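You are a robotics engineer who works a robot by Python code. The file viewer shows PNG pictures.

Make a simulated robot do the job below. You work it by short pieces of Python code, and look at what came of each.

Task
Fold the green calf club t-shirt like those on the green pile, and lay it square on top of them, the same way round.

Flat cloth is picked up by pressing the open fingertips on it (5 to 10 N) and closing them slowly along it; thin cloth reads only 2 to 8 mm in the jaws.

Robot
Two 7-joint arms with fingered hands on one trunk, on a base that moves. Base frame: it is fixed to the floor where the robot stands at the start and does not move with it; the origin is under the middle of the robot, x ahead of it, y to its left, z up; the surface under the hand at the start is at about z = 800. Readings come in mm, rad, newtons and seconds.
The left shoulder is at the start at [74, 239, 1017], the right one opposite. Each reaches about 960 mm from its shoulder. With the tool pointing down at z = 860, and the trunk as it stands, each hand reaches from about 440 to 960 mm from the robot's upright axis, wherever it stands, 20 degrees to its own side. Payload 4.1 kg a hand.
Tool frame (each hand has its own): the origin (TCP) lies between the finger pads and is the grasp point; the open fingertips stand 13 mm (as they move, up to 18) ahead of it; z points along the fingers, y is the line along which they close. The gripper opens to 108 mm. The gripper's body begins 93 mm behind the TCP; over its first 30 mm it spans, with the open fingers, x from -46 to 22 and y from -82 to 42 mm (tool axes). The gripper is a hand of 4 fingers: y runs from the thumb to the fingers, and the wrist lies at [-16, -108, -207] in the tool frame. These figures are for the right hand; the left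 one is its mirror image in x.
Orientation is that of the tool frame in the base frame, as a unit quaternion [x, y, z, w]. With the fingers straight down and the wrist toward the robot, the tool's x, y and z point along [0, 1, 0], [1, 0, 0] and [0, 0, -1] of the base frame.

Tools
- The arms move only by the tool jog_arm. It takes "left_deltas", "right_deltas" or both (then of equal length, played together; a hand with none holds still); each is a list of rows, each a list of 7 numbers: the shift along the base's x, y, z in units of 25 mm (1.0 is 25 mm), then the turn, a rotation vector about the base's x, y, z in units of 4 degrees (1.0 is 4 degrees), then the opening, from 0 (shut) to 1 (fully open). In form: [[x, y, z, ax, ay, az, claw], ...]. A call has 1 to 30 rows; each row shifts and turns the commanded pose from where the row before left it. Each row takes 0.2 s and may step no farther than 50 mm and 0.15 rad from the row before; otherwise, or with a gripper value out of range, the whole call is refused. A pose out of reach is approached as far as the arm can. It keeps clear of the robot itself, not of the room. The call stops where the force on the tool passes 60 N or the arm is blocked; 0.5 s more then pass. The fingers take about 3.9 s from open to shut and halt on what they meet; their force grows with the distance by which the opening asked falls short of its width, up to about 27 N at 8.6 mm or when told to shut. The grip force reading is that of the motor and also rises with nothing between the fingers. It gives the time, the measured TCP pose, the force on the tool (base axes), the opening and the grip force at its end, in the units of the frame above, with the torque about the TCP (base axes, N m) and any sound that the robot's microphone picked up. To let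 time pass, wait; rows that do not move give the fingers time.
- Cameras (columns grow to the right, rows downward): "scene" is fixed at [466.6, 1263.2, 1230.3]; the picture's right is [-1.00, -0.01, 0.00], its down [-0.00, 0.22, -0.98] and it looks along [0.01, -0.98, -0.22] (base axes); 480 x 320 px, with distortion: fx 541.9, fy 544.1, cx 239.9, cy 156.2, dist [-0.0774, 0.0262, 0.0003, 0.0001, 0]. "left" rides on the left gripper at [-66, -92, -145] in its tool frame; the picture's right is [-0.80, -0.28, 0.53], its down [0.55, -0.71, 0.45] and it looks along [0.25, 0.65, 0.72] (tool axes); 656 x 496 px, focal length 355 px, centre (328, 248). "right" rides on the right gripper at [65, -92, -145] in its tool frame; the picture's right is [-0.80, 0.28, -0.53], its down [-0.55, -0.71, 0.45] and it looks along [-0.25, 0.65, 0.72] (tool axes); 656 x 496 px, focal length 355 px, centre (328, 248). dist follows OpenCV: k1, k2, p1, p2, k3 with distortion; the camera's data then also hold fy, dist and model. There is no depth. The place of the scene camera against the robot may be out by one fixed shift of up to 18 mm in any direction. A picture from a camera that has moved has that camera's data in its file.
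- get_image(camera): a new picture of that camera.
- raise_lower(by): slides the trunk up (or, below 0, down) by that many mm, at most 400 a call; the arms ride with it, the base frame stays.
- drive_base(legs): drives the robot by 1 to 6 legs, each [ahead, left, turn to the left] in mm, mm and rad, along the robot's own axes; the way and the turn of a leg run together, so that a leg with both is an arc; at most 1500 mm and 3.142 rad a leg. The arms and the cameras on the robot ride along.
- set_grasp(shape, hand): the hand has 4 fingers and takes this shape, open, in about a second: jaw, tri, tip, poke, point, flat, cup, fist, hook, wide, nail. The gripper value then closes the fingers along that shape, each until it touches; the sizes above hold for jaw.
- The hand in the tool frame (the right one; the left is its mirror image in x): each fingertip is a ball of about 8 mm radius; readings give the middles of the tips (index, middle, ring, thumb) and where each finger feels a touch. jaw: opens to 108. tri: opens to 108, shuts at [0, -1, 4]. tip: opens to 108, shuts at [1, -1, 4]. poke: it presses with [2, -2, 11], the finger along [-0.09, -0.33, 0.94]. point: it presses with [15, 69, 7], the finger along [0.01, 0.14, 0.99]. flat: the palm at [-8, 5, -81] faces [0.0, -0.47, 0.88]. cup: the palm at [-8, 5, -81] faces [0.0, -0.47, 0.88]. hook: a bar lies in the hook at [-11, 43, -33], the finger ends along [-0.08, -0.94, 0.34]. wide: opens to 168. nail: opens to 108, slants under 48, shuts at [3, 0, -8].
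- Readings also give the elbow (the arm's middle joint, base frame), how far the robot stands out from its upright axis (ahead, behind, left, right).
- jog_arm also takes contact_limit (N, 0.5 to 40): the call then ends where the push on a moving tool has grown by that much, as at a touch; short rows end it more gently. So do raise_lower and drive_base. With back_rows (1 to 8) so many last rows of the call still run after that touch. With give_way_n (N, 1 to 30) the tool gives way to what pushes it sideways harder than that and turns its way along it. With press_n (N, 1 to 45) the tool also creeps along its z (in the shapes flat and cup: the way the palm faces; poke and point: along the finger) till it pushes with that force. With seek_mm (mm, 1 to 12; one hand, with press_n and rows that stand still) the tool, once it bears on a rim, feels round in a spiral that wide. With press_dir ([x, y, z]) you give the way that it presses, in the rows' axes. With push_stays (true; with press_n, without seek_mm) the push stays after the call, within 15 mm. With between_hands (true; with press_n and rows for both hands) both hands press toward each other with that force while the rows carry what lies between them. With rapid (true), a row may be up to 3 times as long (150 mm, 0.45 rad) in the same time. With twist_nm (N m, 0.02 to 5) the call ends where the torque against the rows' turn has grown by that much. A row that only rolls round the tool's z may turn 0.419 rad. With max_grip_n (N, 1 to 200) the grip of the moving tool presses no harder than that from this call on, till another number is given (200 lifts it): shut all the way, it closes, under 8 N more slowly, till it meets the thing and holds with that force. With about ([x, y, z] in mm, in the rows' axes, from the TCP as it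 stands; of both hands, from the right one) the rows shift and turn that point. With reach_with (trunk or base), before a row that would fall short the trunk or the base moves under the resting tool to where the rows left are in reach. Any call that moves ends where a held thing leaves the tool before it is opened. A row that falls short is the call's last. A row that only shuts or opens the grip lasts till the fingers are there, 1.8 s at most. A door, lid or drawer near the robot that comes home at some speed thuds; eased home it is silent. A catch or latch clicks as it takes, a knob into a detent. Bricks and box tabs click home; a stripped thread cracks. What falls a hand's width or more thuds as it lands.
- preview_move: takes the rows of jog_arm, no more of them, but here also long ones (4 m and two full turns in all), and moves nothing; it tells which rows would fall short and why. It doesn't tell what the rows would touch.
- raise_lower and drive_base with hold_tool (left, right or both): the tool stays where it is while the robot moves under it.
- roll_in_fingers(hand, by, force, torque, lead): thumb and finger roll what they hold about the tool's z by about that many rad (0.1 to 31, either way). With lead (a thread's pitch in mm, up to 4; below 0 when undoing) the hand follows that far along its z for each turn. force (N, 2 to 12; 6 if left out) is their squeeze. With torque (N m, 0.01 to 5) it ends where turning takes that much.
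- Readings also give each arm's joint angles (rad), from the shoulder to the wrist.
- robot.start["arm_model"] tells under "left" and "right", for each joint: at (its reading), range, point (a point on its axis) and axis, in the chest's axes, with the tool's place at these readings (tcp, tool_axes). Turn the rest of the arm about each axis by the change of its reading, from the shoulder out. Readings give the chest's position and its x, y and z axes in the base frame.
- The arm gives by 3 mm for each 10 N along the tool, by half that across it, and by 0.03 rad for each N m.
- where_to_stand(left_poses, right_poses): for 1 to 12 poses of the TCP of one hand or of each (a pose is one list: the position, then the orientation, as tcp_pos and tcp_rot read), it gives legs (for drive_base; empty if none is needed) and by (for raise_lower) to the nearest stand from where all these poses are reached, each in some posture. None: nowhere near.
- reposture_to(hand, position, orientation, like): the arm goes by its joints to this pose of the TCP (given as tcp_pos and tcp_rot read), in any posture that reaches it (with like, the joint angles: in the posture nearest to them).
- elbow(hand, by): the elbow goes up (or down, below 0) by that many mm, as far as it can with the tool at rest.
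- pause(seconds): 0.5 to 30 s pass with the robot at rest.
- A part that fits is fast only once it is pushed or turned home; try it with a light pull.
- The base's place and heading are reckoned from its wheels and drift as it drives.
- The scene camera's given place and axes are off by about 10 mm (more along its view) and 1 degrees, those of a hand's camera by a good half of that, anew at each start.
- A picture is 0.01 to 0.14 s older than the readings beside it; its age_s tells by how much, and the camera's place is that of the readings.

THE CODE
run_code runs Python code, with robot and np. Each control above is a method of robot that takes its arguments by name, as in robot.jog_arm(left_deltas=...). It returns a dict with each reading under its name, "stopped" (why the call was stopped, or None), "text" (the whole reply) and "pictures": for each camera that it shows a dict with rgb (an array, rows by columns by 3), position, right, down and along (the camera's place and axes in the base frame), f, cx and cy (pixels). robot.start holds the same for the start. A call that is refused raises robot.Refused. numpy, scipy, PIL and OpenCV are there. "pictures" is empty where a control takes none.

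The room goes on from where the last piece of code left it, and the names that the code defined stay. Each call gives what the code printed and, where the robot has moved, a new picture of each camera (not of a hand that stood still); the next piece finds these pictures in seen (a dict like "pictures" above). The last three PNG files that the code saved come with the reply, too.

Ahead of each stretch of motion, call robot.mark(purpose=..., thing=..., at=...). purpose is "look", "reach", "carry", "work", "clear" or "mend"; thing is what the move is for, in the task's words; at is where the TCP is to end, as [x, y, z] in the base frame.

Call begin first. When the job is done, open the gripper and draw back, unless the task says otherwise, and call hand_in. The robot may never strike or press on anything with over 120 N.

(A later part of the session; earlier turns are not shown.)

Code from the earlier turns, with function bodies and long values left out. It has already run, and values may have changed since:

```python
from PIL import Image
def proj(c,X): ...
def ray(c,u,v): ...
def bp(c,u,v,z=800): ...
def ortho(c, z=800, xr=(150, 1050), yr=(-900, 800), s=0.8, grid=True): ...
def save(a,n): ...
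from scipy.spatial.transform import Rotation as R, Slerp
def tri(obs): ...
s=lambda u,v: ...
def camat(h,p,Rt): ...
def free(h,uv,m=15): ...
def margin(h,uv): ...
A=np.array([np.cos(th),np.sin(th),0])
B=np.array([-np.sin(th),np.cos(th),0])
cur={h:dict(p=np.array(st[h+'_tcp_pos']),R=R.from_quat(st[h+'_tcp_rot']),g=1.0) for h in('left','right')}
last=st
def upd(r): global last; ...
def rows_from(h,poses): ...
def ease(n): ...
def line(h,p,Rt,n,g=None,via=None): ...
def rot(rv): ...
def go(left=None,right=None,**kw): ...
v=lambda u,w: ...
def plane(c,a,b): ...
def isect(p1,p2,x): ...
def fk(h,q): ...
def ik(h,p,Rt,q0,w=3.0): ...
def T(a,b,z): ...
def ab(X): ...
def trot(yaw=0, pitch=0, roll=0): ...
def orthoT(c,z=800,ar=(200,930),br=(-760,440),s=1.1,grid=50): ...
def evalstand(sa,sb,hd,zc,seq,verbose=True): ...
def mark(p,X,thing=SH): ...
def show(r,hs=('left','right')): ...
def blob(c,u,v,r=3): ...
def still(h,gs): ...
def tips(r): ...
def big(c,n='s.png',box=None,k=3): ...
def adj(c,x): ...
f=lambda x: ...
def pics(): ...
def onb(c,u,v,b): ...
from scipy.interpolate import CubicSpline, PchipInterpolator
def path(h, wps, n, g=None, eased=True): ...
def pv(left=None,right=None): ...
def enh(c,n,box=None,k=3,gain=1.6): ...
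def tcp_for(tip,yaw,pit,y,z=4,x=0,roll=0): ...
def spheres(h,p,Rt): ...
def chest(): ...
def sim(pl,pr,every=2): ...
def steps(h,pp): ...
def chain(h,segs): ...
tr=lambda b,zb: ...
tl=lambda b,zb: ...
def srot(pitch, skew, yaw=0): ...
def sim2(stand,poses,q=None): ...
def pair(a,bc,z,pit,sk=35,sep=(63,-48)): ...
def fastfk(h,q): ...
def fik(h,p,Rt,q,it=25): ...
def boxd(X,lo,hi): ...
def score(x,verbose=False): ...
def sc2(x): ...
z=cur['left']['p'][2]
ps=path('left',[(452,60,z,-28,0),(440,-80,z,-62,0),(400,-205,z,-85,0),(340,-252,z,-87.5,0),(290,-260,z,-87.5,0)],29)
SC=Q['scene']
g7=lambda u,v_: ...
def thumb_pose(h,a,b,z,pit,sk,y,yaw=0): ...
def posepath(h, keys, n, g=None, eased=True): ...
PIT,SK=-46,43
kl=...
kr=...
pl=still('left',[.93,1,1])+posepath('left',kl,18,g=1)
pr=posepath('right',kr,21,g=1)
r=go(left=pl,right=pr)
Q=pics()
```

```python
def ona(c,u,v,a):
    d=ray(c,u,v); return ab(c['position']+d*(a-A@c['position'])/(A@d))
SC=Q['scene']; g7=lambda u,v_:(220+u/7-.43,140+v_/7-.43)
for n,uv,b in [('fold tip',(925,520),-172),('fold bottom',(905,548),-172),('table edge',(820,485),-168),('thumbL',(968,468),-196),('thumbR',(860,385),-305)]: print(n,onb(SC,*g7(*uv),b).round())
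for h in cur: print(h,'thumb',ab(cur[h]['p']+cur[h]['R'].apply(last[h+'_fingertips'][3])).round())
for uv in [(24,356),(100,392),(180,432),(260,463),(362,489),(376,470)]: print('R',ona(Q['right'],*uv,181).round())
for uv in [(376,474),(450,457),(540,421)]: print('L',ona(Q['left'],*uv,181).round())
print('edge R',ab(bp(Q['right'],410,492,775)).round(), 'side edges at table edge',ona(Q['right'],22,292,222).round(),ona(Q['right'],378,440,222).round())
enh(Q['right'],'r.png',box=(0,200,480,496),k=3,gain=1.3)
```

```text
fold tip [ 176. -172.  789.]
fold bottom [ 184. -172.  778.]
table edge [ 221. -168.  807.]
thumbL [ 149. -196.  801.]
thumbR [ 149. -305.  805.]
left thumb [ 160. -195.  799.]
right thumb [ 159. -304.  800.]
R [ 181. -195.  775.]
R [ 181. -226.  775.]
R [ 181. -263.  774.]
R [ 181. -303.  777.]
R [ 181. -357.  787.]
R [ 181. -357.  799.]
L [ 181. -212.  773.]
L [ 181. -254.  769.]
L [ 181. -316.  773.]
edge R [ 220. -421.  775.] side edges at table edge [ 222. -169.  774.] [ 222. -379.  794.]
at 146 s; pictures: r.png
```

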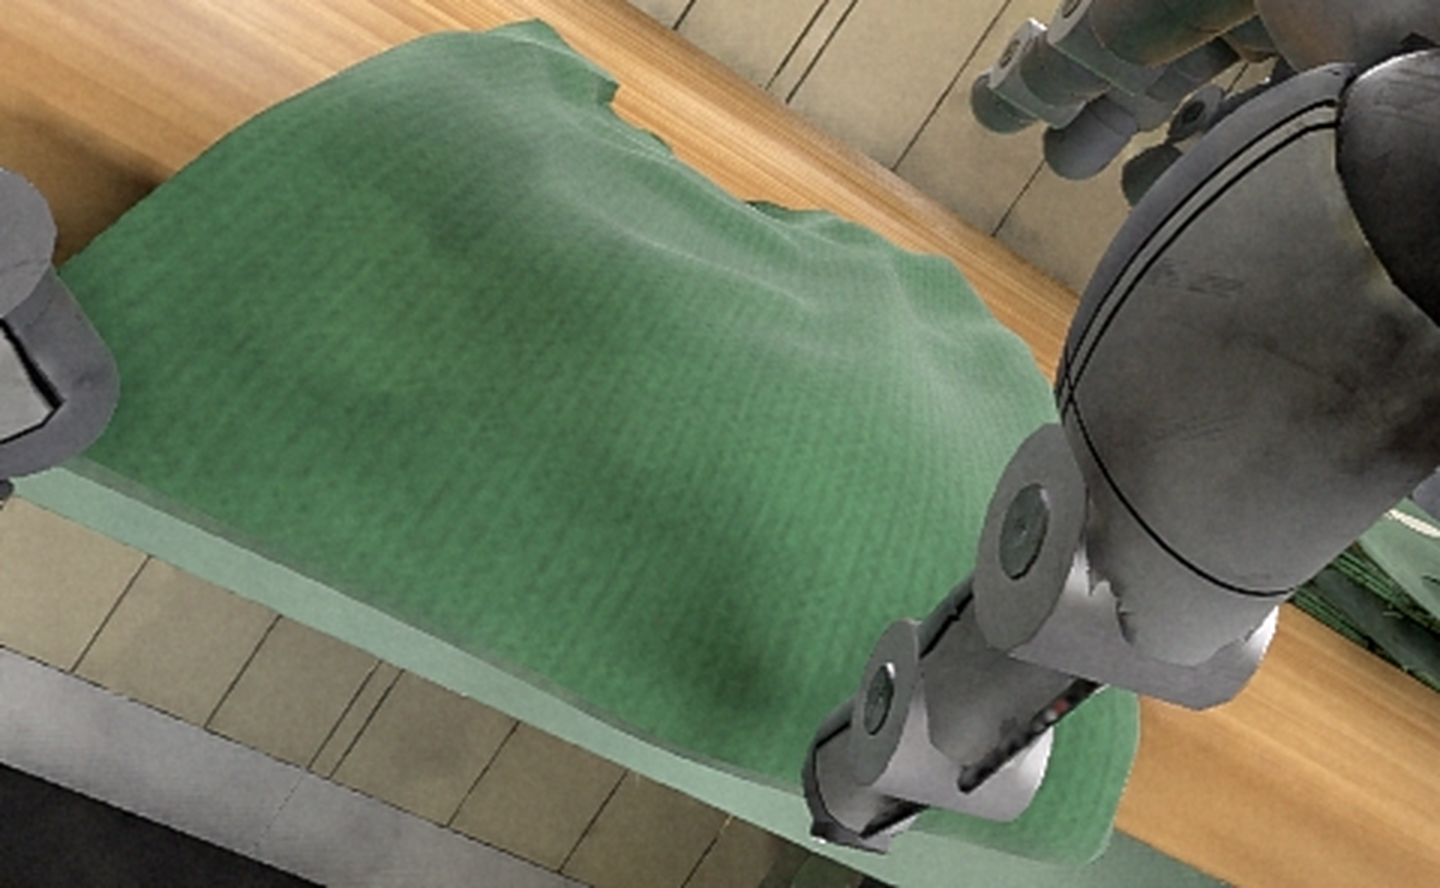

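```python
BL,BR=-197,-303
def keys(h,b,sk): return [thumb_pose(h,162,b,762,-52,sk,61),thumb_pose(h,178,b,750,-54,sk,61),thumb_pose(h,198,b,752,-54,sk,61),thumb_pose(h,203,b,775,-52,sk,61)]
pl=posepath('left',keys('left',BL,SK),10,g=1); pr=posepath('right',keys('right',BR,0),10,g=1)
sim(pl,pr,3)
fut=lambda h,b,sk:[(T(201,b,828),srot(-48,sk),0),(T(300,b-10,950),srot(-32,sk),0),(T(440,b-40,1075),srot(-15,sk),0)]
print('with the lift:'); pv(pl+fut('left',BL,SK),pr+fut('right',BR,0))
if pv(pl,pr):
    r=go(left=pl,right=pr,contact_limit=10); tips(r)
    Q=pics(); big(Q['scene'],box=(220,140,420,260),k=7)
```

```text
0 l [ 196. -199.  840.] e0 m0.54 el[ -4. 280. 921.] r [ 199. -297.  839.] e0 m0.44 el[-344. -230.  952.] gap 29 (np.int64(8), np.int64(8))
3 l [ 194. -201.  814.] e0 m0.47 el[ 37. 268. 914.] r [ 198. -296.  812.] e0 m0.34 el[-328. -196.  955.] gap 26 (np.int64(8), np.int64(8))
6 l [ 227. -201.  805.] e0 m0.45 el[ 80. 262. 915.] r [ 230. -296.  802.] e0 m0.34 el[-303. -212.  936.] gap 26 (np.int64(8), np.int64(8))
9 l [ 235. -201.  827.] e0 m0.52 el[ 91. 270. 919.] r [ 239. -296.  825.] e0 m0.40 el[-309. -233.  932.] gap 26 (np.int64(8), np.int64(8))
with the lift:
every row is in reach
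left fingertips at the last pose, as now bent (base frame): [[541.0, -127.0, 1093.0], [542.0, -113.0, 1081.0], [541.0, -97.0, 1072.0], [426.0, -141.0, 1053.0]]
right fingertips at the last pose, as now bent (base frame): [[561.0, -214.0, 1087.0], [567.0, -232.0, 1087.0], [571.0, -249.0, 1091.0], [451.0, -256.0, 1057.0]]
every row is in reach
left fingertips at the last pose, as now bent (base frame): [[311.0, -143.0, 876.0], [318.0, -128.0, 870.0], [322.0, -110.0, 864.0], [242.0, -146.0, 775.0]]
right fingertips at the last pose, as now bent (base frame): [[336.0, -217.0, 869.0], [341.0, -235.0, 870.0], [342.0, -253.0, 873.0], [266.0, -250.0, 775.0]]
t 151.9 stopped: None base [-90.4, -108.3, -0.142] chest [-90.9, -108.0, 1264.9]
  left ab [ 235.5 -200.6  826.4] ypr [ -0.5 -51.9 -42.5] F [0.9, 1.0, -0.9] open 104.7 grip 0.0 elb [ 24. 272. 915.] q [-0.22, 0.456, -1.03, 1.728, -1.965, -0.909, 2.55]
  right ab [ 238.6 -295.8  824.8] ypr [ -0.2 -52.2   0.4] F [-1.2, 2.4, 0.0] open 103.4 grip 0.0 elb [-318. -259.  932.] q [-0.595, 0.079, -0.583, 2.035, -0.077, 0.07, -0.12]
   left_fingertips [[-7.8, 60.8, 4.0], [10.7, 62.2, 3.7], [28.5, 61.6, -0.7], [6.9, -60.3, 2.3]]
   right_fingertips [[9.1, 60.4, 3.2], [-9.9, 61.2, 4.2], [-28.0, 62.4, -0.5], [-6.5, -61.5, 2.3]]
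at 152 s; pictures: scene, right, left, s.png
```

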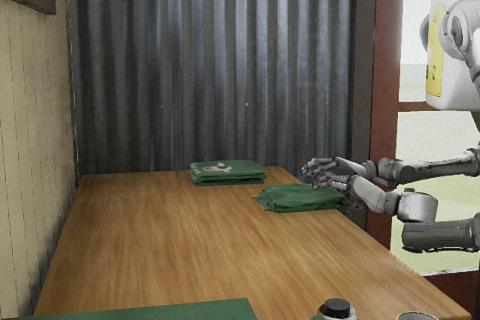

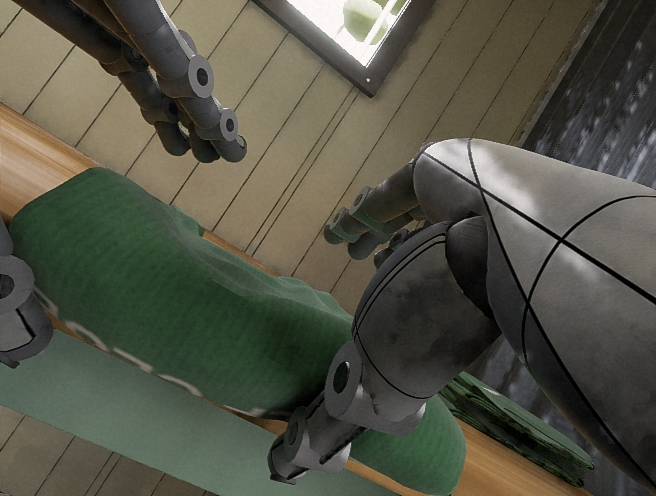

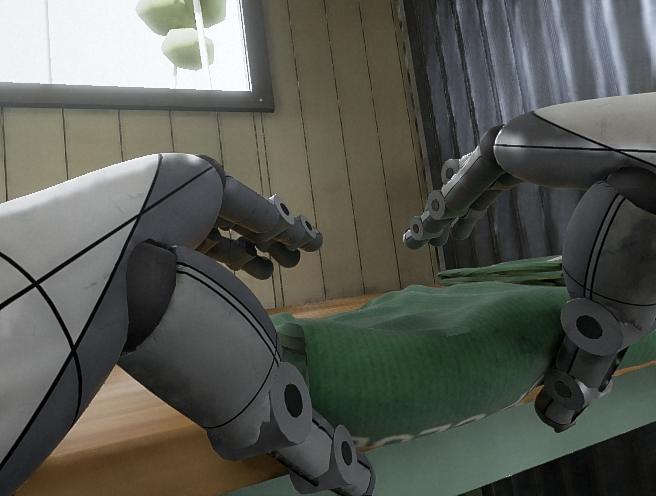

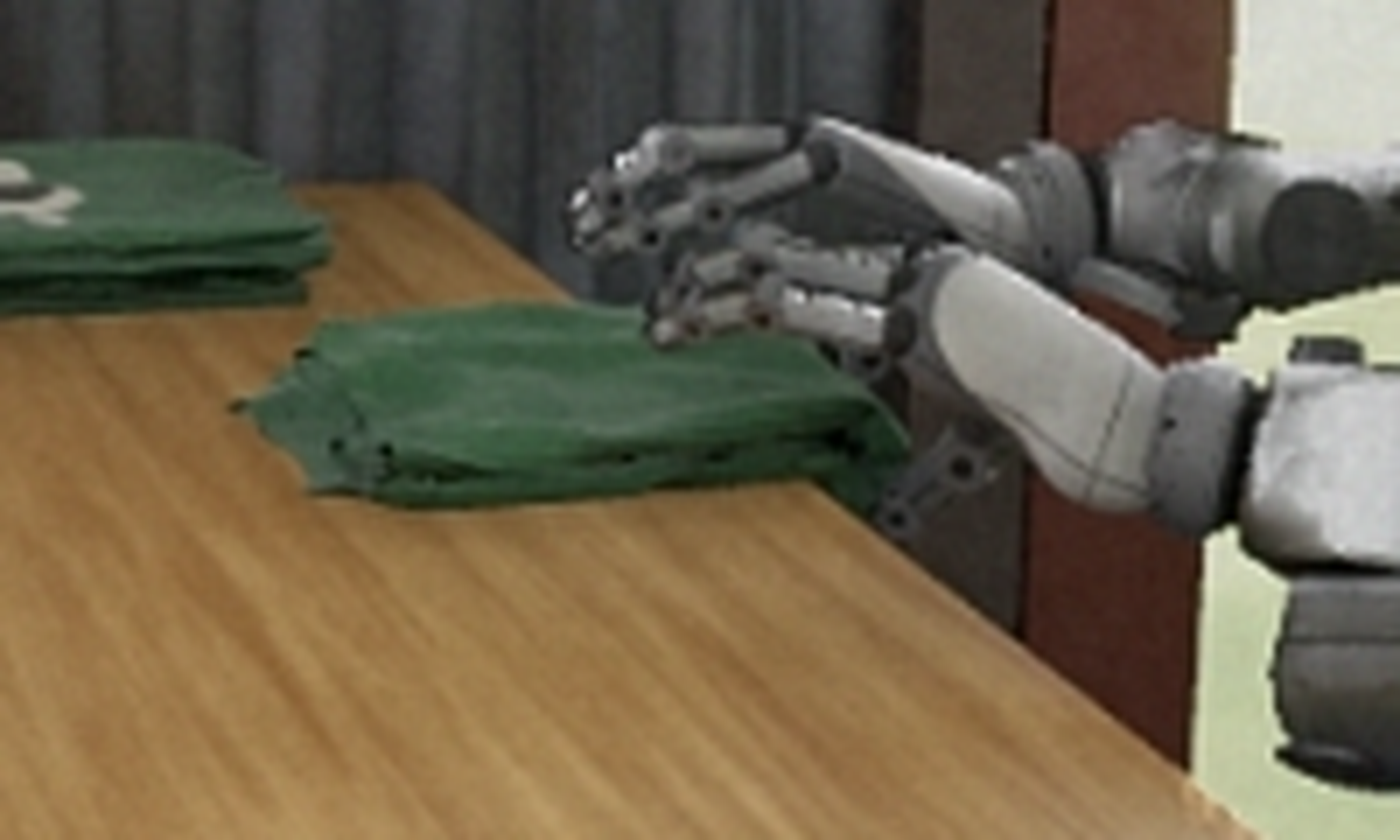

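```python
def closing(h,b,sk,pts):
    out=[]
    for a,z,pit,g in pts:
        y=8+53*g; p,Rt=thumb_pose(h,a,b,z,pit,sk,y); out.append((p,Rt,g))
    return out
n=11; t=np.arange(1,n+1)/n
pts=list(zip(203-5*t,775+41*(3*t*t-2*t**3)*.6+41*t*.4,-52+2*t,1-.55*t))
pl=closing('left',BL,SK,pts); pr=closing('right',BR,0,pts)
print([ab(p[0]).round() for p in pr[::2]])
r=go(left=pl,right=pr); tips(r)
Q=pics(); big(Q['scene'],box=(220,140,420,260),k=7)
```

```text
[array([ 237., -296.,  824.]), array([ 233., -297.,  827.]), array([ 229., -298.,  832.]), array([ 225., -298.,  837.]), array([ 221., -299.,  841.]), array([ 217., -300.,  842.])]
t 154.7 stopped: None base [-90.4, -108.3, -0.142] chest [-91.1, -108.0, 1264.9]
  left ab [ 215.5 -197.2  843. ] ypr [  0.3 -50.  -43.5] F [1.9, 0.2, -0.6] open 47.3 grip 0.0 elb [  6. 279. 920.] q [-0.267, 0.461, -1.044, 1.801, -1.944, -0.897, 2.501]
  right ab [ 215.9 -299.7  842.1] ypr [  0.1 -50.    0.1] F [0.3, 1.6, -0.9] open 45.2 grip 0.0 elb [-341. -259.  945.] q [-0.651, 0.11, -0.593, 2.138, -0.099, -0.009, -0.103]
   left_fingertips [[-8.8, 32.0, 3.9], [9.7, 31.1, 3.6], [26.3, 30.6, -0.1], [2.6, -30.5, 2.6]]
   right_fingertips [[8.5, 30.6, 3.2], [-10.2, 30.8, 4.1], [-26.9, 30.7, 0.3], [-2.2, -28.9, 3.4]]
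at 155 s; pictures: scene, right, left, s.png
```

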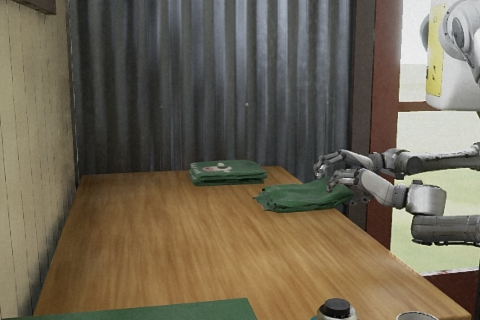

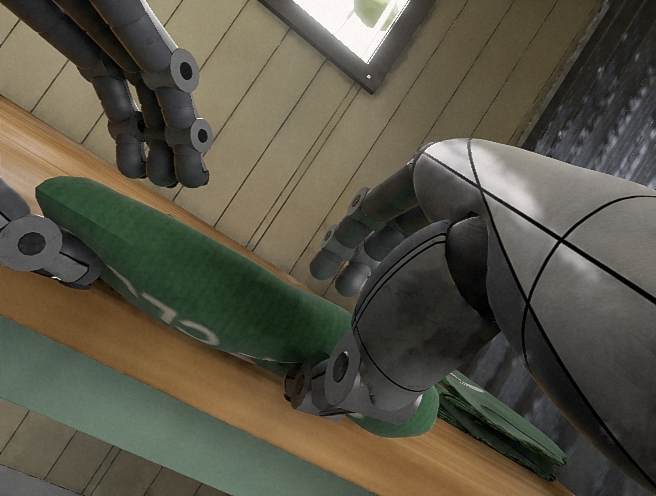

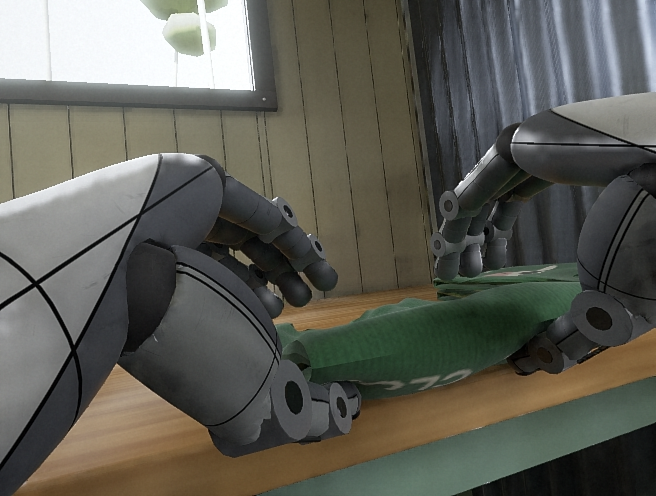

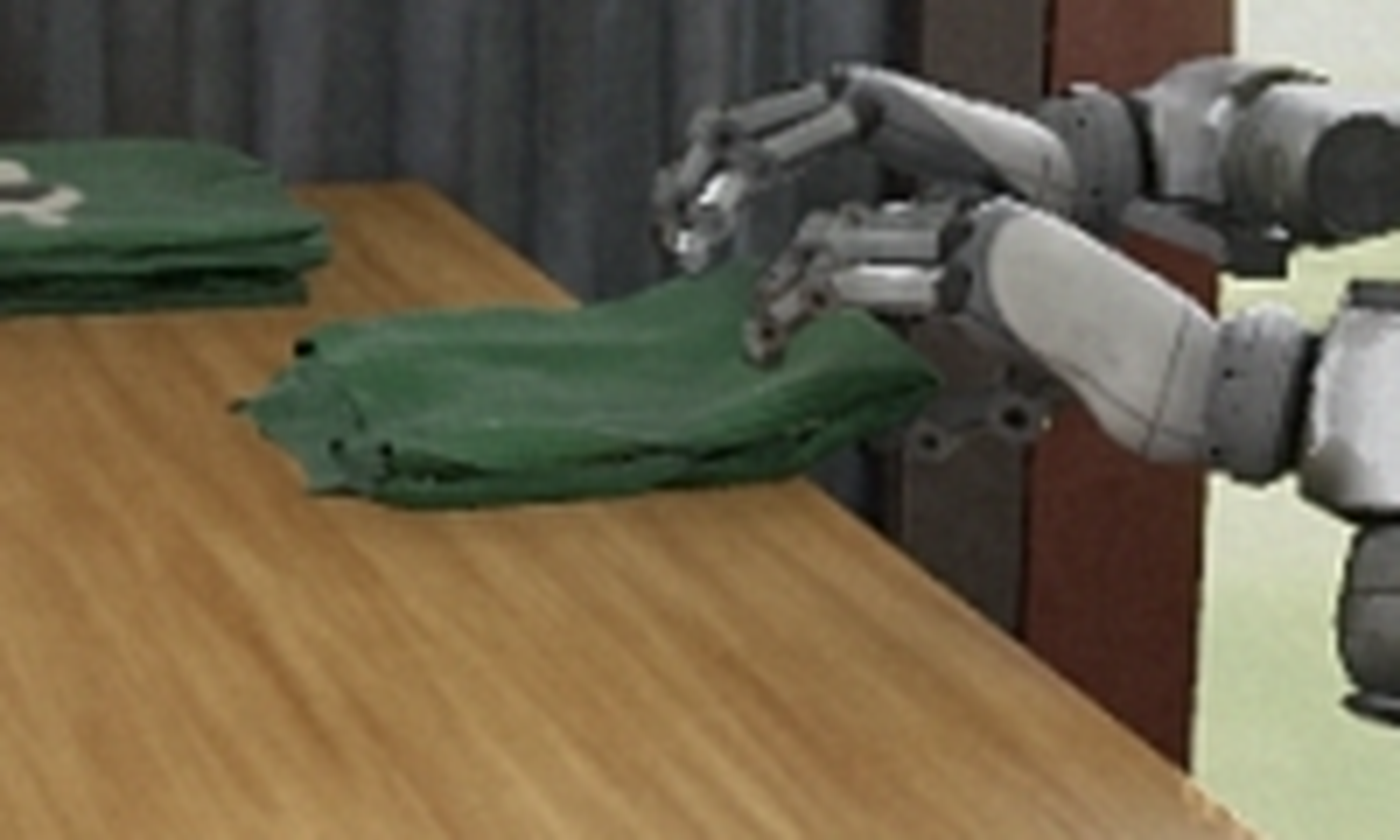

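```python
import inspect
P=pics()
big(P['left'],'l.png',k=2); big(P['right'],'r.png',k=2); big(P['scene'],'s.png',k=3)
print(last['text'])
```

```text
time_s: 154.7
left_tcp_pos: [254.3, -143.7, 843.0]
left_tcp_rot: [0.645, 0.563, 0.1, 0.507]
left_wrist_force: [1.9, 0.2, -0.6]
left_wrist_torque: [-0.41, 0.06, -0.46]
left_opening: 47.3
left_grip_force: 0.0
left_shape: jaw
left_fingertips: [[-8.8, 32.0, 3.9], [9.7, 31.1, 3.6], [26.3, 30.6, -0.1], [2.6, -30.5, 2.6]]
left_joint angles: [-0.267, 0.461, -1.044, 1.801, -1.944, -0.897, 2.501]
left_elbow: [-57.0, 273.0, 920.0]
right_tcp_pos: [277.8, -243.4, 842.1]
right_tcp_rot: [0.563, 0.71, 0.331, 0.262]
right_wrist_force: [0.3, 1.6, -0.9]
right_wrist_torque: [-0.05, 0.08, -0.52]
right_opening: 45.2
right_grip_force: 0.0
right_shape: jaw
right_fingertips: [[8.5, 30.6, 3.2], [-10.2, 30.8, 4.1], [-26.9, 30.7, 0.3], [-2.2, -28.9, 3.4]]
right_joint angles: [-0.651, 0.11, -0.593, 2.138, -0.099, -0.009, -0.103]
right_elbow: [-274.0, -329.0, 945.0]
left joints allow a turn about the tool's z of: [4.887, -0.873]
right joints allow a turn about the tool's z of: [0.0, -4.712]
trunk travel left (down, up): [-772.0, 168.0]
robot x, y, heading: [-90.4, -108.3, -0.142]
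stands out: [430.0, 290.0, 460.0, 320.0]
chest position: [-91.1, -108.0, 1264.9]
chest axes: [[0.9894, -0.1452, -0.0002], [0.1452, 0.9894, -0.0003], [0.0003, 0.0003, 1.0]]
at 155 s; pictures: l.png, r.png, s.png
```

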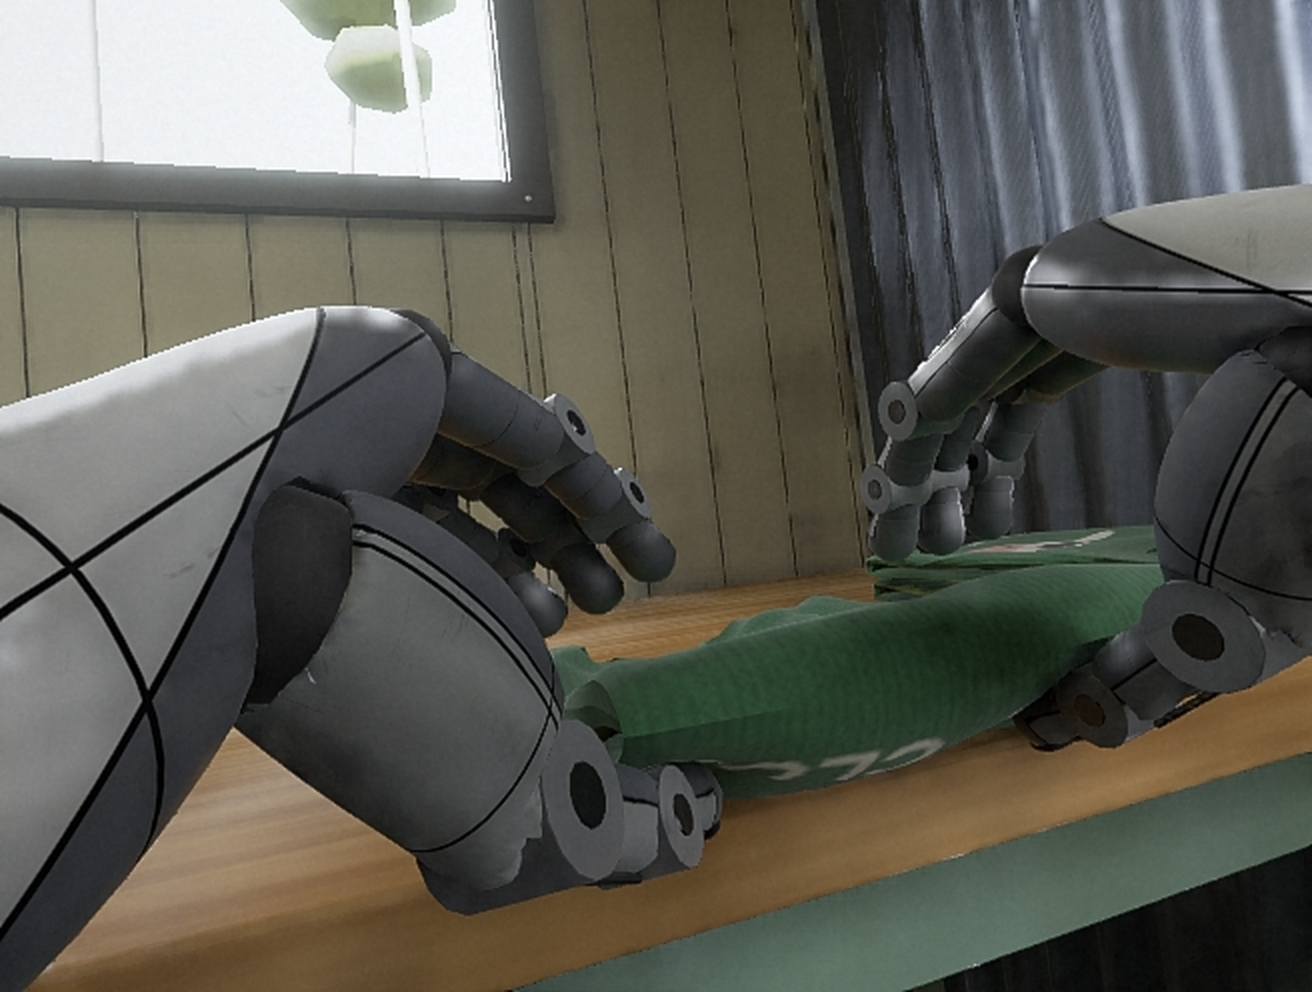

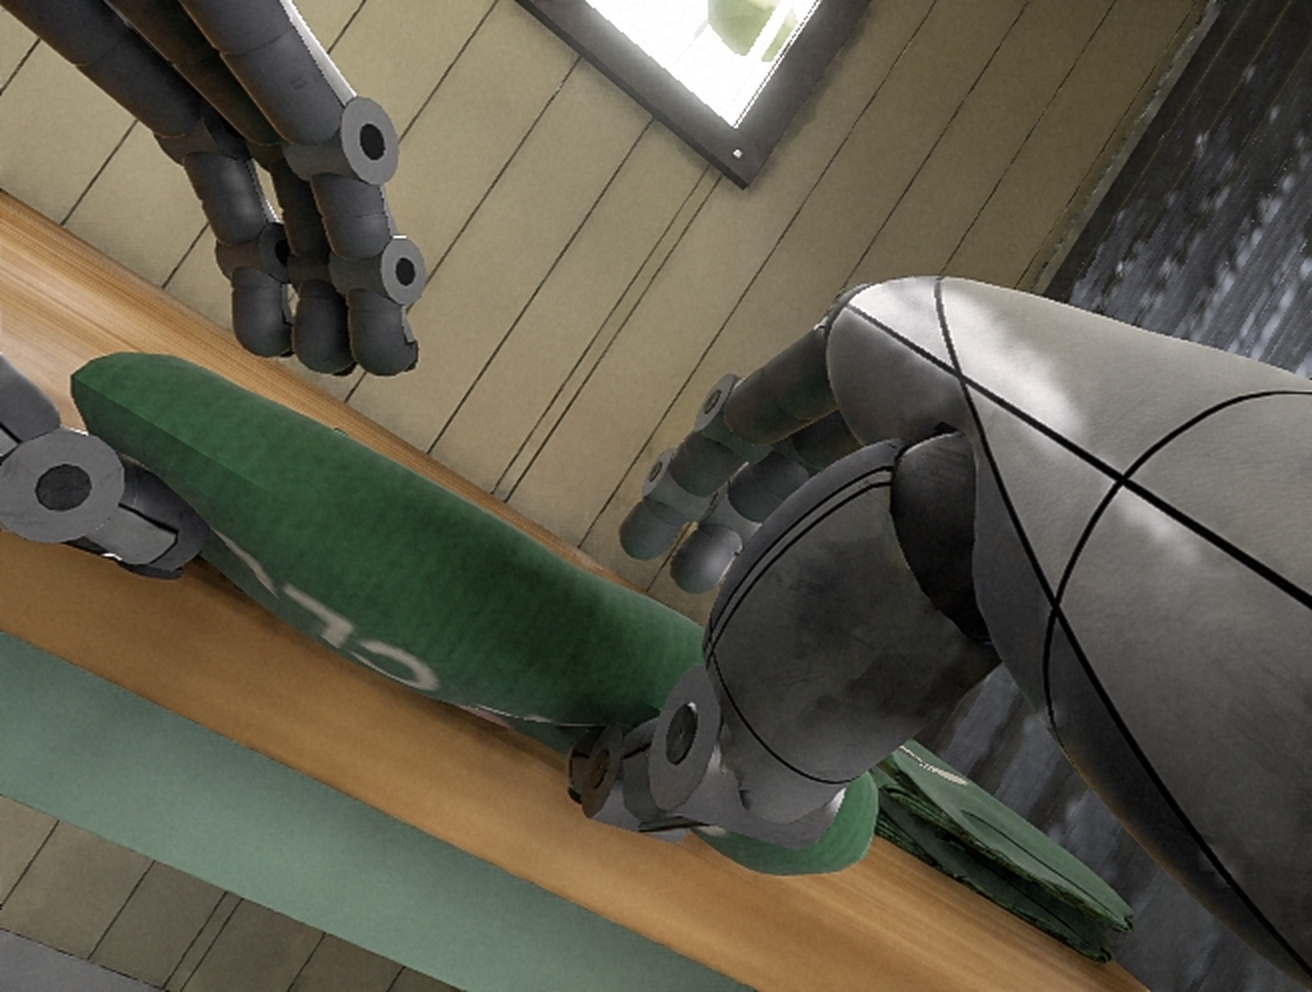

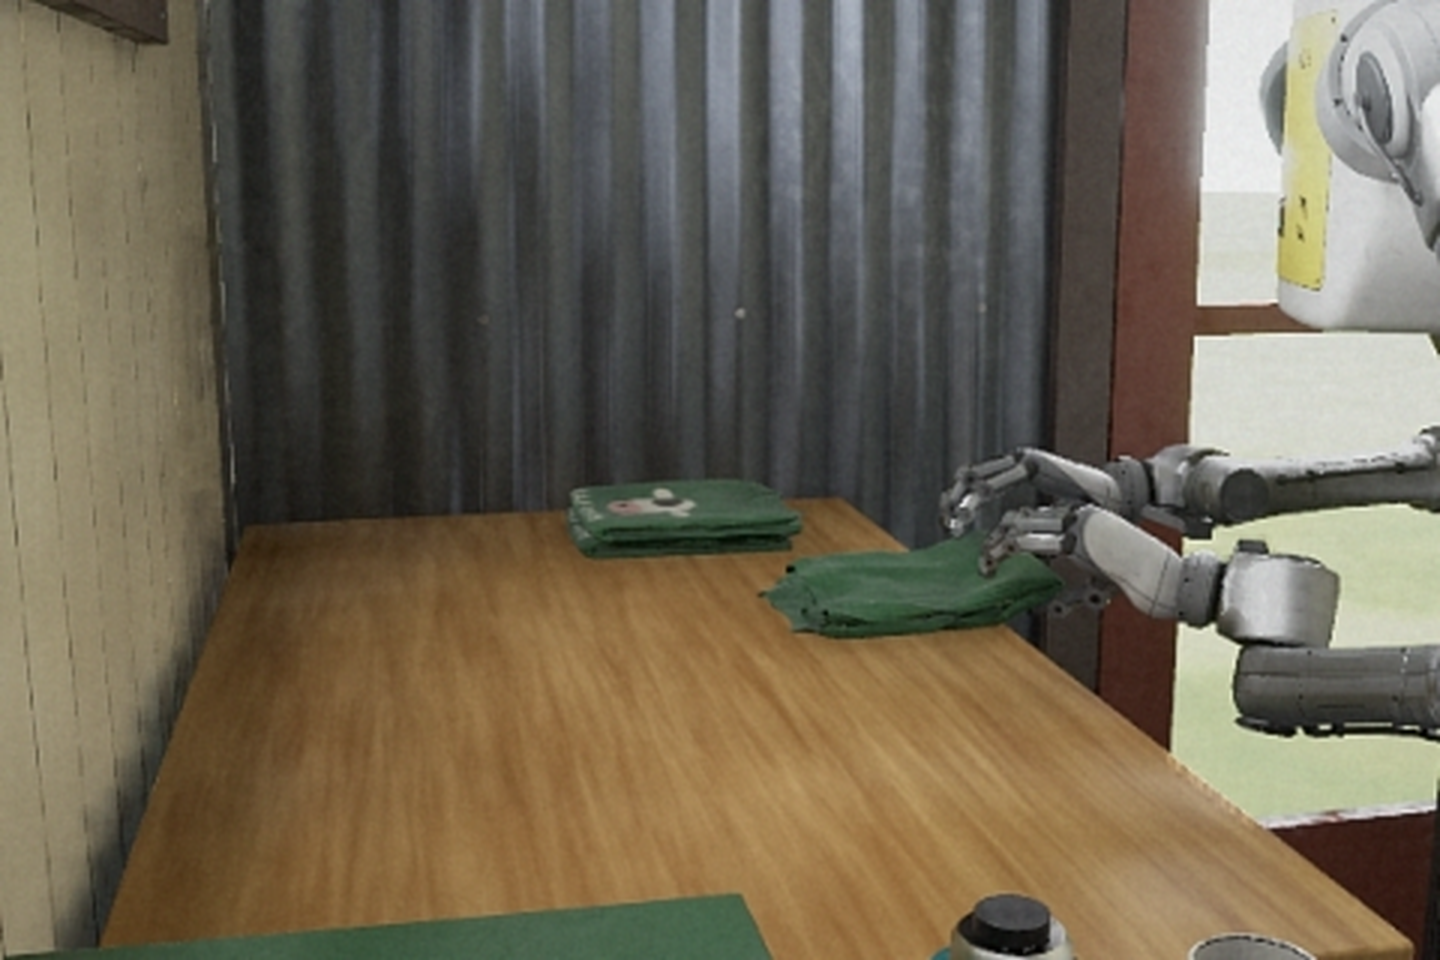

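```python
gs=list(np.linspace(0.45,0,10)[1:])+[0,0,0]
pts=[(198+2*(1-g/0.45),816+2*(1-g/0.45),-50,g) for g in gs]
pl=closing('left',BL,SK,pts); pr=closing('right',BR,0,pts)
for i in (0,4,8): print(ab(pl[i][0]).round(1),ab(pr[i][0]).round(1))
print(steps('left',pl),steps('right',pr))
if pv(pl,pr):
    r=go(pl,pr); tips(r)
    P=pics(); big(P['left'],'l.png',k=2); big(P['right'],'r.png',k=2); big(P['scene'],'s.png',(160,120,480,280),k=4)
```

```text
[ 214.3 -197.1  840.8] [ 215.1 -300.5  840.2]
[ 209.3 -195.8  832.9] [ 209.2 -302.3  833. ]
[ 204.3 -194.6  824.9] [ 203.2 -304.   825.7]
(np.float64(2.4), np.float64(0.006)) (np.float64(2.4), np.float64(0.003))
every row is in reach
left fingertips at the last pose, as now bent (base frame): [[262.0, -148.0, 850.0], [269.0, -133.0, 843.0], [273.0, -117.0, 838.0], [224.0, -147.0, 797.0]]
right fingertips at the last pose, as now bent (base frame): [[289.0, -238.0, 847.0], [293.0, -256.0, 847.0], [294.0, -273.0, 851.0], [250.0, -259.0, 799.0]]
t 158.6 stopped: None base [-90.4, -108.3, -0.142] chest [-91.3, -108.1, 1264.7]
  left ab [ 203.8 -195.6  825. ] ypr [ -0.2 -50.2 -42.9] F [1.8, 1.4, 1.5] open 0.0 grip 27.0 elb [ -1. 277. 920.] q [-0.281, 0.45, -1.049, 1.749, -1.995, -0.92, 2.548]
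  right ab [ 203.8 -305.3  825.1] ypr [ -0.1 -50.    0.2] F [0.1, 2.1, 2.6] open 0.0 grip 27.0 elb [-349. -266.  948.] q [-0.663, 0.136, -0.579, 2.098, -0.079, 0.056, -0.101]
   left_mean force [1.95, 1.73, 1.55]
   left_fingertips [[-9.7, 4.3, 5.0], [13.9, 1.3, 3.7], [28.3, -1.9, -0.1], [-1.0, -10.9, 3.9]]
   right_mean force [-0.03, 2.13, 1.8]
   right_fingertips [[8.8, 4.1, 4.7], [-5.5, 5.8, 5.0], [-28.1, 3.3, 1.3], [-0.1, -15.4, 3.6]]
at 159 s; pictures: scene, right, left, l.png, r.png, s.png
```

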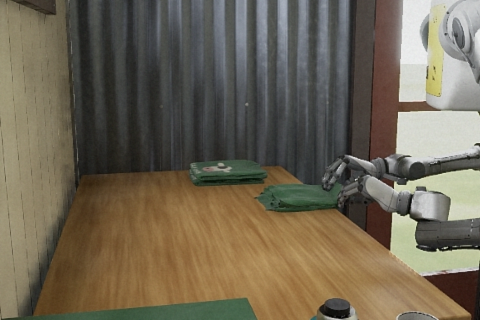

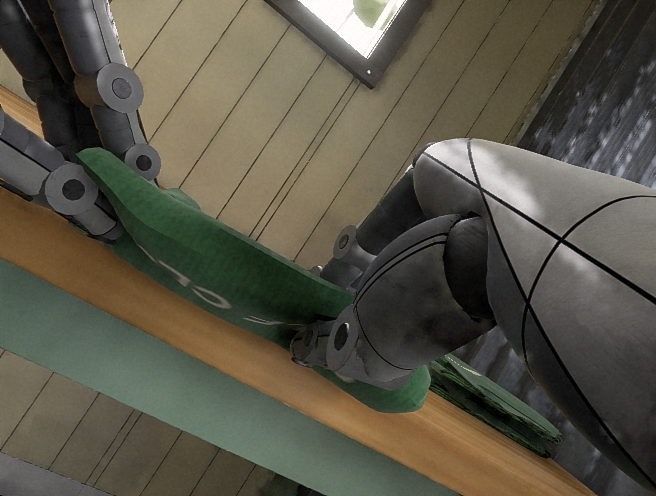

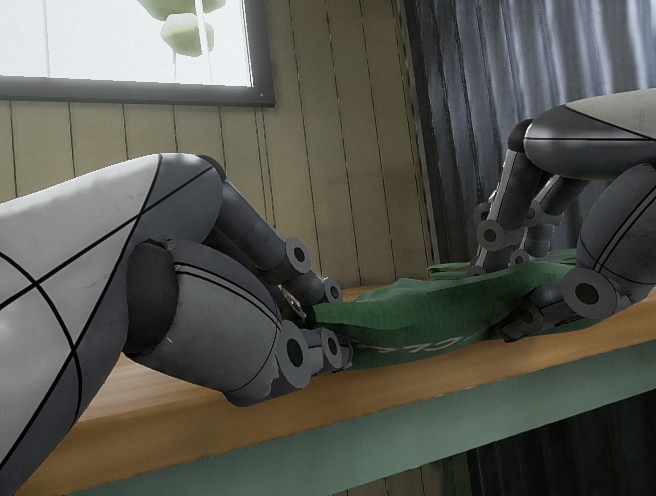

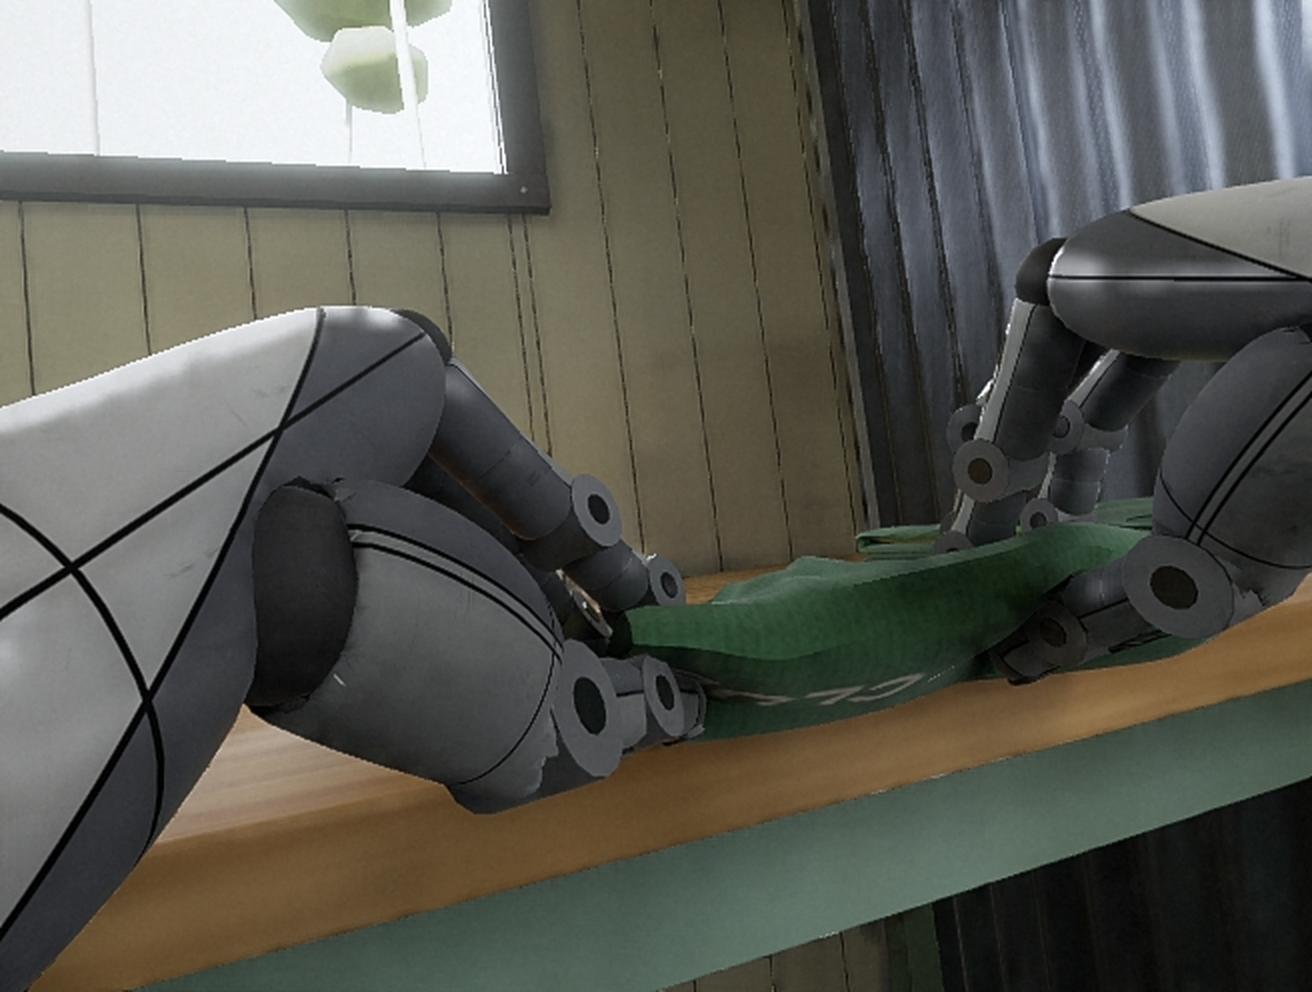

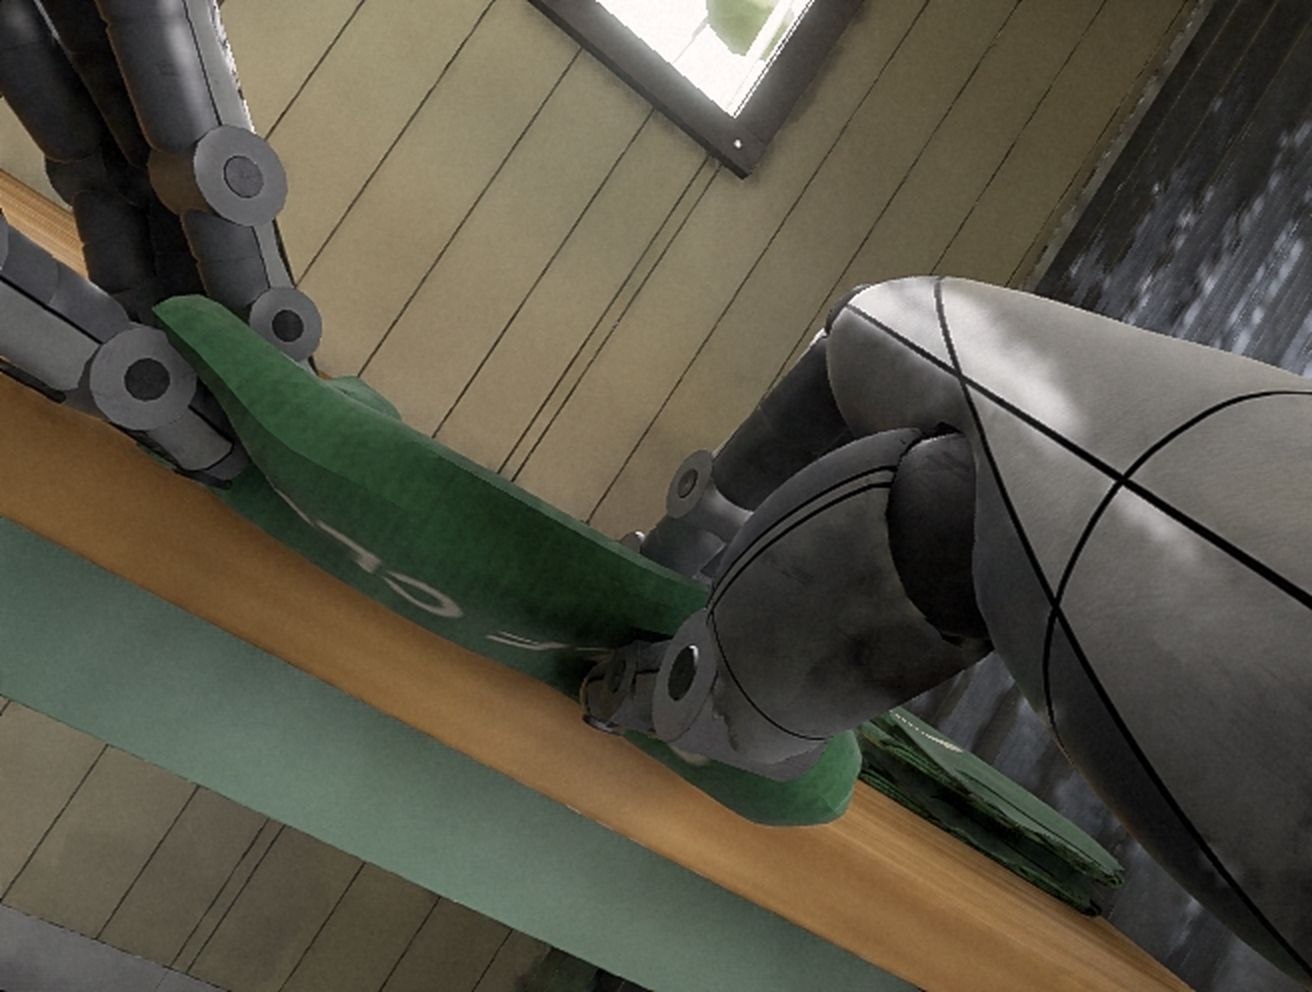

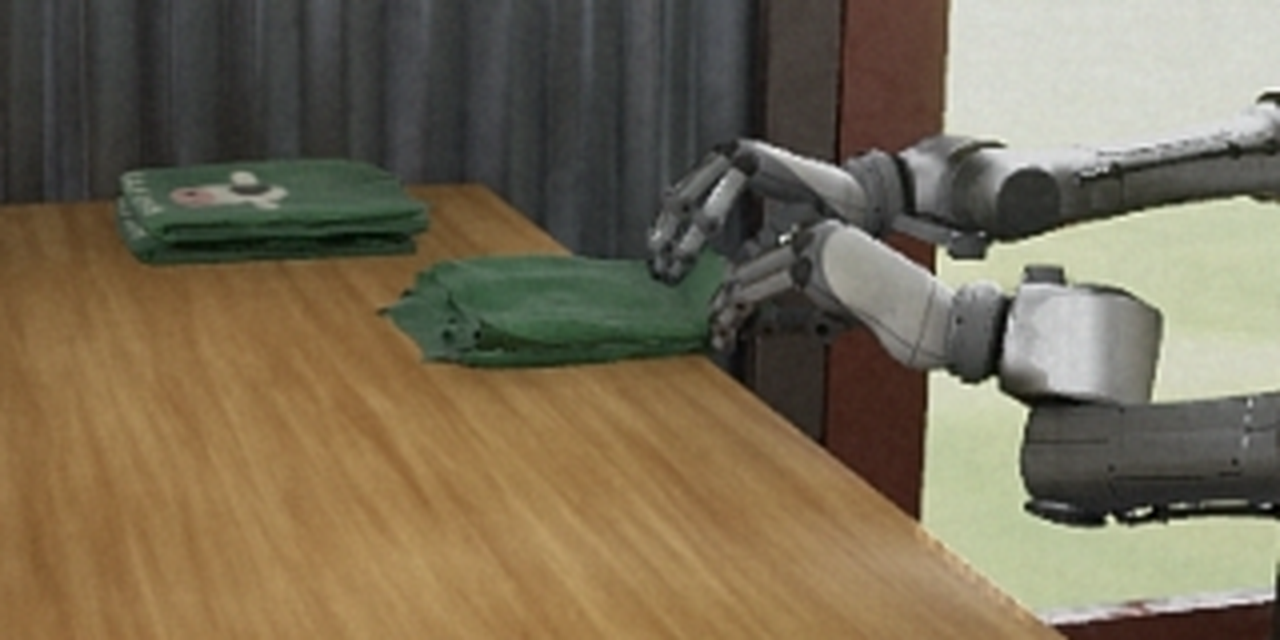

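```python
SEP=(62.4,-47.3)
def keys2(ks,sk=SK):
    L=[];Rr=[]
    for k in ks:
        a,bc,z,pit=k[:4]; s=k[4] if len(k)>4 else sk
        l,r_=pair(a,bc,z,pit,s,SEP); L.append(l); Rr.append(r_)
    return L,Rr
def both(ks,n,g=0,eased=True):
    L,Rr=keys2(ks); return posepath('left',L,n,g,eased),posepath('right',Rr,n,g,eased)
ks=[(232,-258,890,-42),(300,-258,965,-32),(390,-258,1045,-20),(440,-280,1085,-15),(400,-450,1095,-15),(320,-587,1090,-15),(430,-587,955,0),(535,-587,865,20)]
pl,pr=both(ks,30,eased=False)
pv(pl,pr); sim(pl,pr,2)
```

```text
every row is in reach
left fingertips at the last pose, as now bent (base frame): [[647.0, -399.0, 866.0], [635.0, -383.0, 853.0], [627.0, -372.0, 848.0], [629.0, -396.0, 867.0]]
right fingertips at the last pose, as now bent (base frame): [[664.0, -488.0, 859.0], [670.0, -502.0, 859.0], [673.0, -524.0, 863.0], [649.0, -501.0, 867.0]]
0 l [ 215. -196.  857.] e0 m0.59 el[ -1. 284. 923.] r [ 215. -305.  857.] e0 m0.30 el[-340. -261.  941.] gap 40 (np.int64(8), np.int64(8))
2 l [ 248. -196.  912.] e0 m0.41 el[  3. 280. 920.] r [ 248. -305.  913.] e0 m0.15 el[-287. -286.  912.] gap 40 (np.int64(8), np.int64(8))
4 l [ 296. -196.  961.] e0 m0.23 el[ 52. 263. 912.] r [ 296. -305.  961.] e0 m0.10 el[-181. -335.  883.] gap 40 (np.int64(8), np.int64(8))
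6 l [ 345. -196. 1006.] e0 m0.09 el[125. 238. 913.] r [ 345. -305. 1006.] e0 m0.12 el[ -58. -370.  891.] gap 40 (np.int64(8), np.int64(8))
8 l [ 395. -196. 1049.] e0 m0.04 el[199. 212. 931.] r [ 396. -306. 1049.] e0 m0.23 el[  47. -396.  931.] gap 40 (np.int64(8), np.int64(8))
10 l [ 440. -221. 1086.] e0 m0.10 el[260. 169. 956.] r [ 440. -331. 1086.] e0 m0.24 el[ 107. -440.  982.] gap 40 (np.int64(8), np.int64(8))
12 l [ 430. -279. 1092.] e0 m0.20 el[268. 106. 956.] r [ 430. -389. 1092.] e0 m0.29 el[  87. -503.  996.] gap 40 (np.int64(8), np.int64(8))
14 l [ 410. -356. 1095.] e0 m0.36 el[268.  34. 964.] r [ 410. -466. 1095.] e0 m0.28 el[  40. -570. 1014.] gap 40 (np.int64(8), np.int64(8))
16 l [ 382. -427. 1095.] e0 m0.43 el[262. -23. 979.] r [ 382. -537. 1095.] e0 m0.27 el[ -19. -622. 1035.] gap 40 (np.int64(8), np.int64(8))
18 l [ 337. -500. 1093.] e0 m0.30 el[ 252.  -81. 1003.] r [ 337. -610. 1093.] e0 m0.29 el[ -93. -656. 1058.] gap 40 (np.int64(8), np.int64(8))
20 l [ 322. -525. 1087.] e0 m0.27 el[ 255.  -97. 1018.] r [ 322. -634. 1087.] e0 m0.31 el[-120. -670. 1077.] gap 40 (np.int64(8), np.int64(8))
22 l [ 357. -525. 1040.] e0 m0.35 el[ 269.  -73. 1013.] r [ 357. -634. 1040.] e0 m0.45 el[ -86. -669. 1081.] gap 40 (np.int64(8), np.int64(8))
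24 l [ 412. -525.  974.] e0 m0.41 el[ 282.  -50. 1009.] r [ 412. -634.  974.] e0 m0.70 el[ -30. -653. 1074.] gap 40 (np.int64(8), np.int64(8))
26 l [ 460. -525.  926.] e0 m0.44 el[ 295.  -46. 1018.] r [ 460. -634.  926.] e0 m0.76 el[  37. -632. 1085.] gap 40 (np.int64(8), np.int64(8))
28 l [ 509. -525.  884.] e0 m0.44 el[ 309.  -59. 1041.] r [ 509. -634.  884.] e0 m0.77 el[ 123. -586. 1113.] gap 40 (np.int64(8), np.int64(8))
29 l [ 535. -525.  865.] e0 m0.42 el[ 315.  -75. 1060.] r [ 535. -634.  865.] e0 m0.57 el[ 186. -529. 1147.] gap 40 (np.int64(8), np.int64(8))
at 159 s; pictures: scene
```

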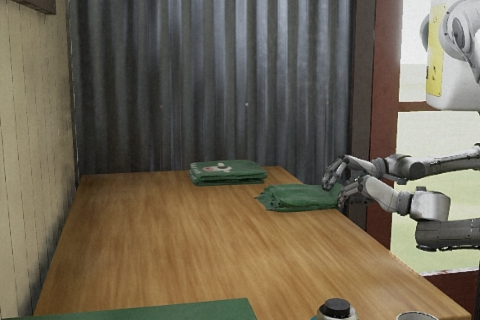

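```python
allp=[]
for k,v in list(globals().items()):
    if isinstance(v,dict):
        if 'rgb' in v and 'position' in v: allp.append((k,v))
        else:
            vv=v.get('pictures',v) if isinstance(v.get('pictures',v),dict) else {}
            for kk,c in vv.items():
                if isinstance(c,dict) and 'rgb' in c and 'position' in c: allp.append((k+'.'+str(kk),c))
allp+= [('start.'+k,c) for k,c in robot.start['pictures'].items()]
for n,c in allp:
    if c['rgb'].shape[1]!=656: continue
    out=[]
    for z in (0,400,800,1100):
        uv,d=proj(c,T(-80,-720,z)[None]); u=uv[0]
        if d[0]>0 and 0<u[0]<656 and 0<u[1]<496: out.append((z,u.round()))
    print(n,ab(np.array(c['position'])).round(),out)
Image.fromarray(enh(P['scene']['rgb']) if False else (255*(P['scene']['rgb']/255.)**0.6).astype('u1')).crop((260,0,480,320)).resize((880,1280),Image.LANCZOS).save('s.png')
```

```text
seen.right [  33. -241.  850.] []
seen.left [  30. -145.  852.] []
P.left [  30. -145.  852.] []
P.right [  33. -241.  850.] []
L [ 468.  315. 1164.] []
Rr [ 561. -170. 1228.] []
st.right [ 561. -170. 1228.] []
st.left [ 468.  315. 1164.] []
V1 [ 487. -367. 1225.] [(0, array([ 93., 417.]))]
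V2 [ 558. -247. 1475.] [(0, array([ 52., 425.]))]
V3 [ 563. -121. 1146.] []
Q.left [  42. -147.  869.] []
Q.right [  46. -235.  866.] []
Q1.left [250. 174. 999.] []
Q1.right [ 252. -125. 1006.] []
QA.left [298. 103. 938.] []
QA.right [ 382. -115.  927.] []
QH.left [ 344.  -72. 1012.] [(0, array([564., 164.])), (400, array([555.,  49.]))]
QH.right [ 463. -271. 1012.] []
QT.left [ 345.  141. 1112.] [(0, array([550., 184.])), (400, array([527.,  92.]))]
QT.right [ 465.  -25. 1141.] []
QB.left [ 367.  126. 1017.] []
QB.right [ 375. -131. 1030.] []
VR [ 188. -343. 1030.] []
start.right [ 561. -170. 1228.] []
start.left [ 468.  315. 1164.] []
at 159 s; pictures: s.png
```

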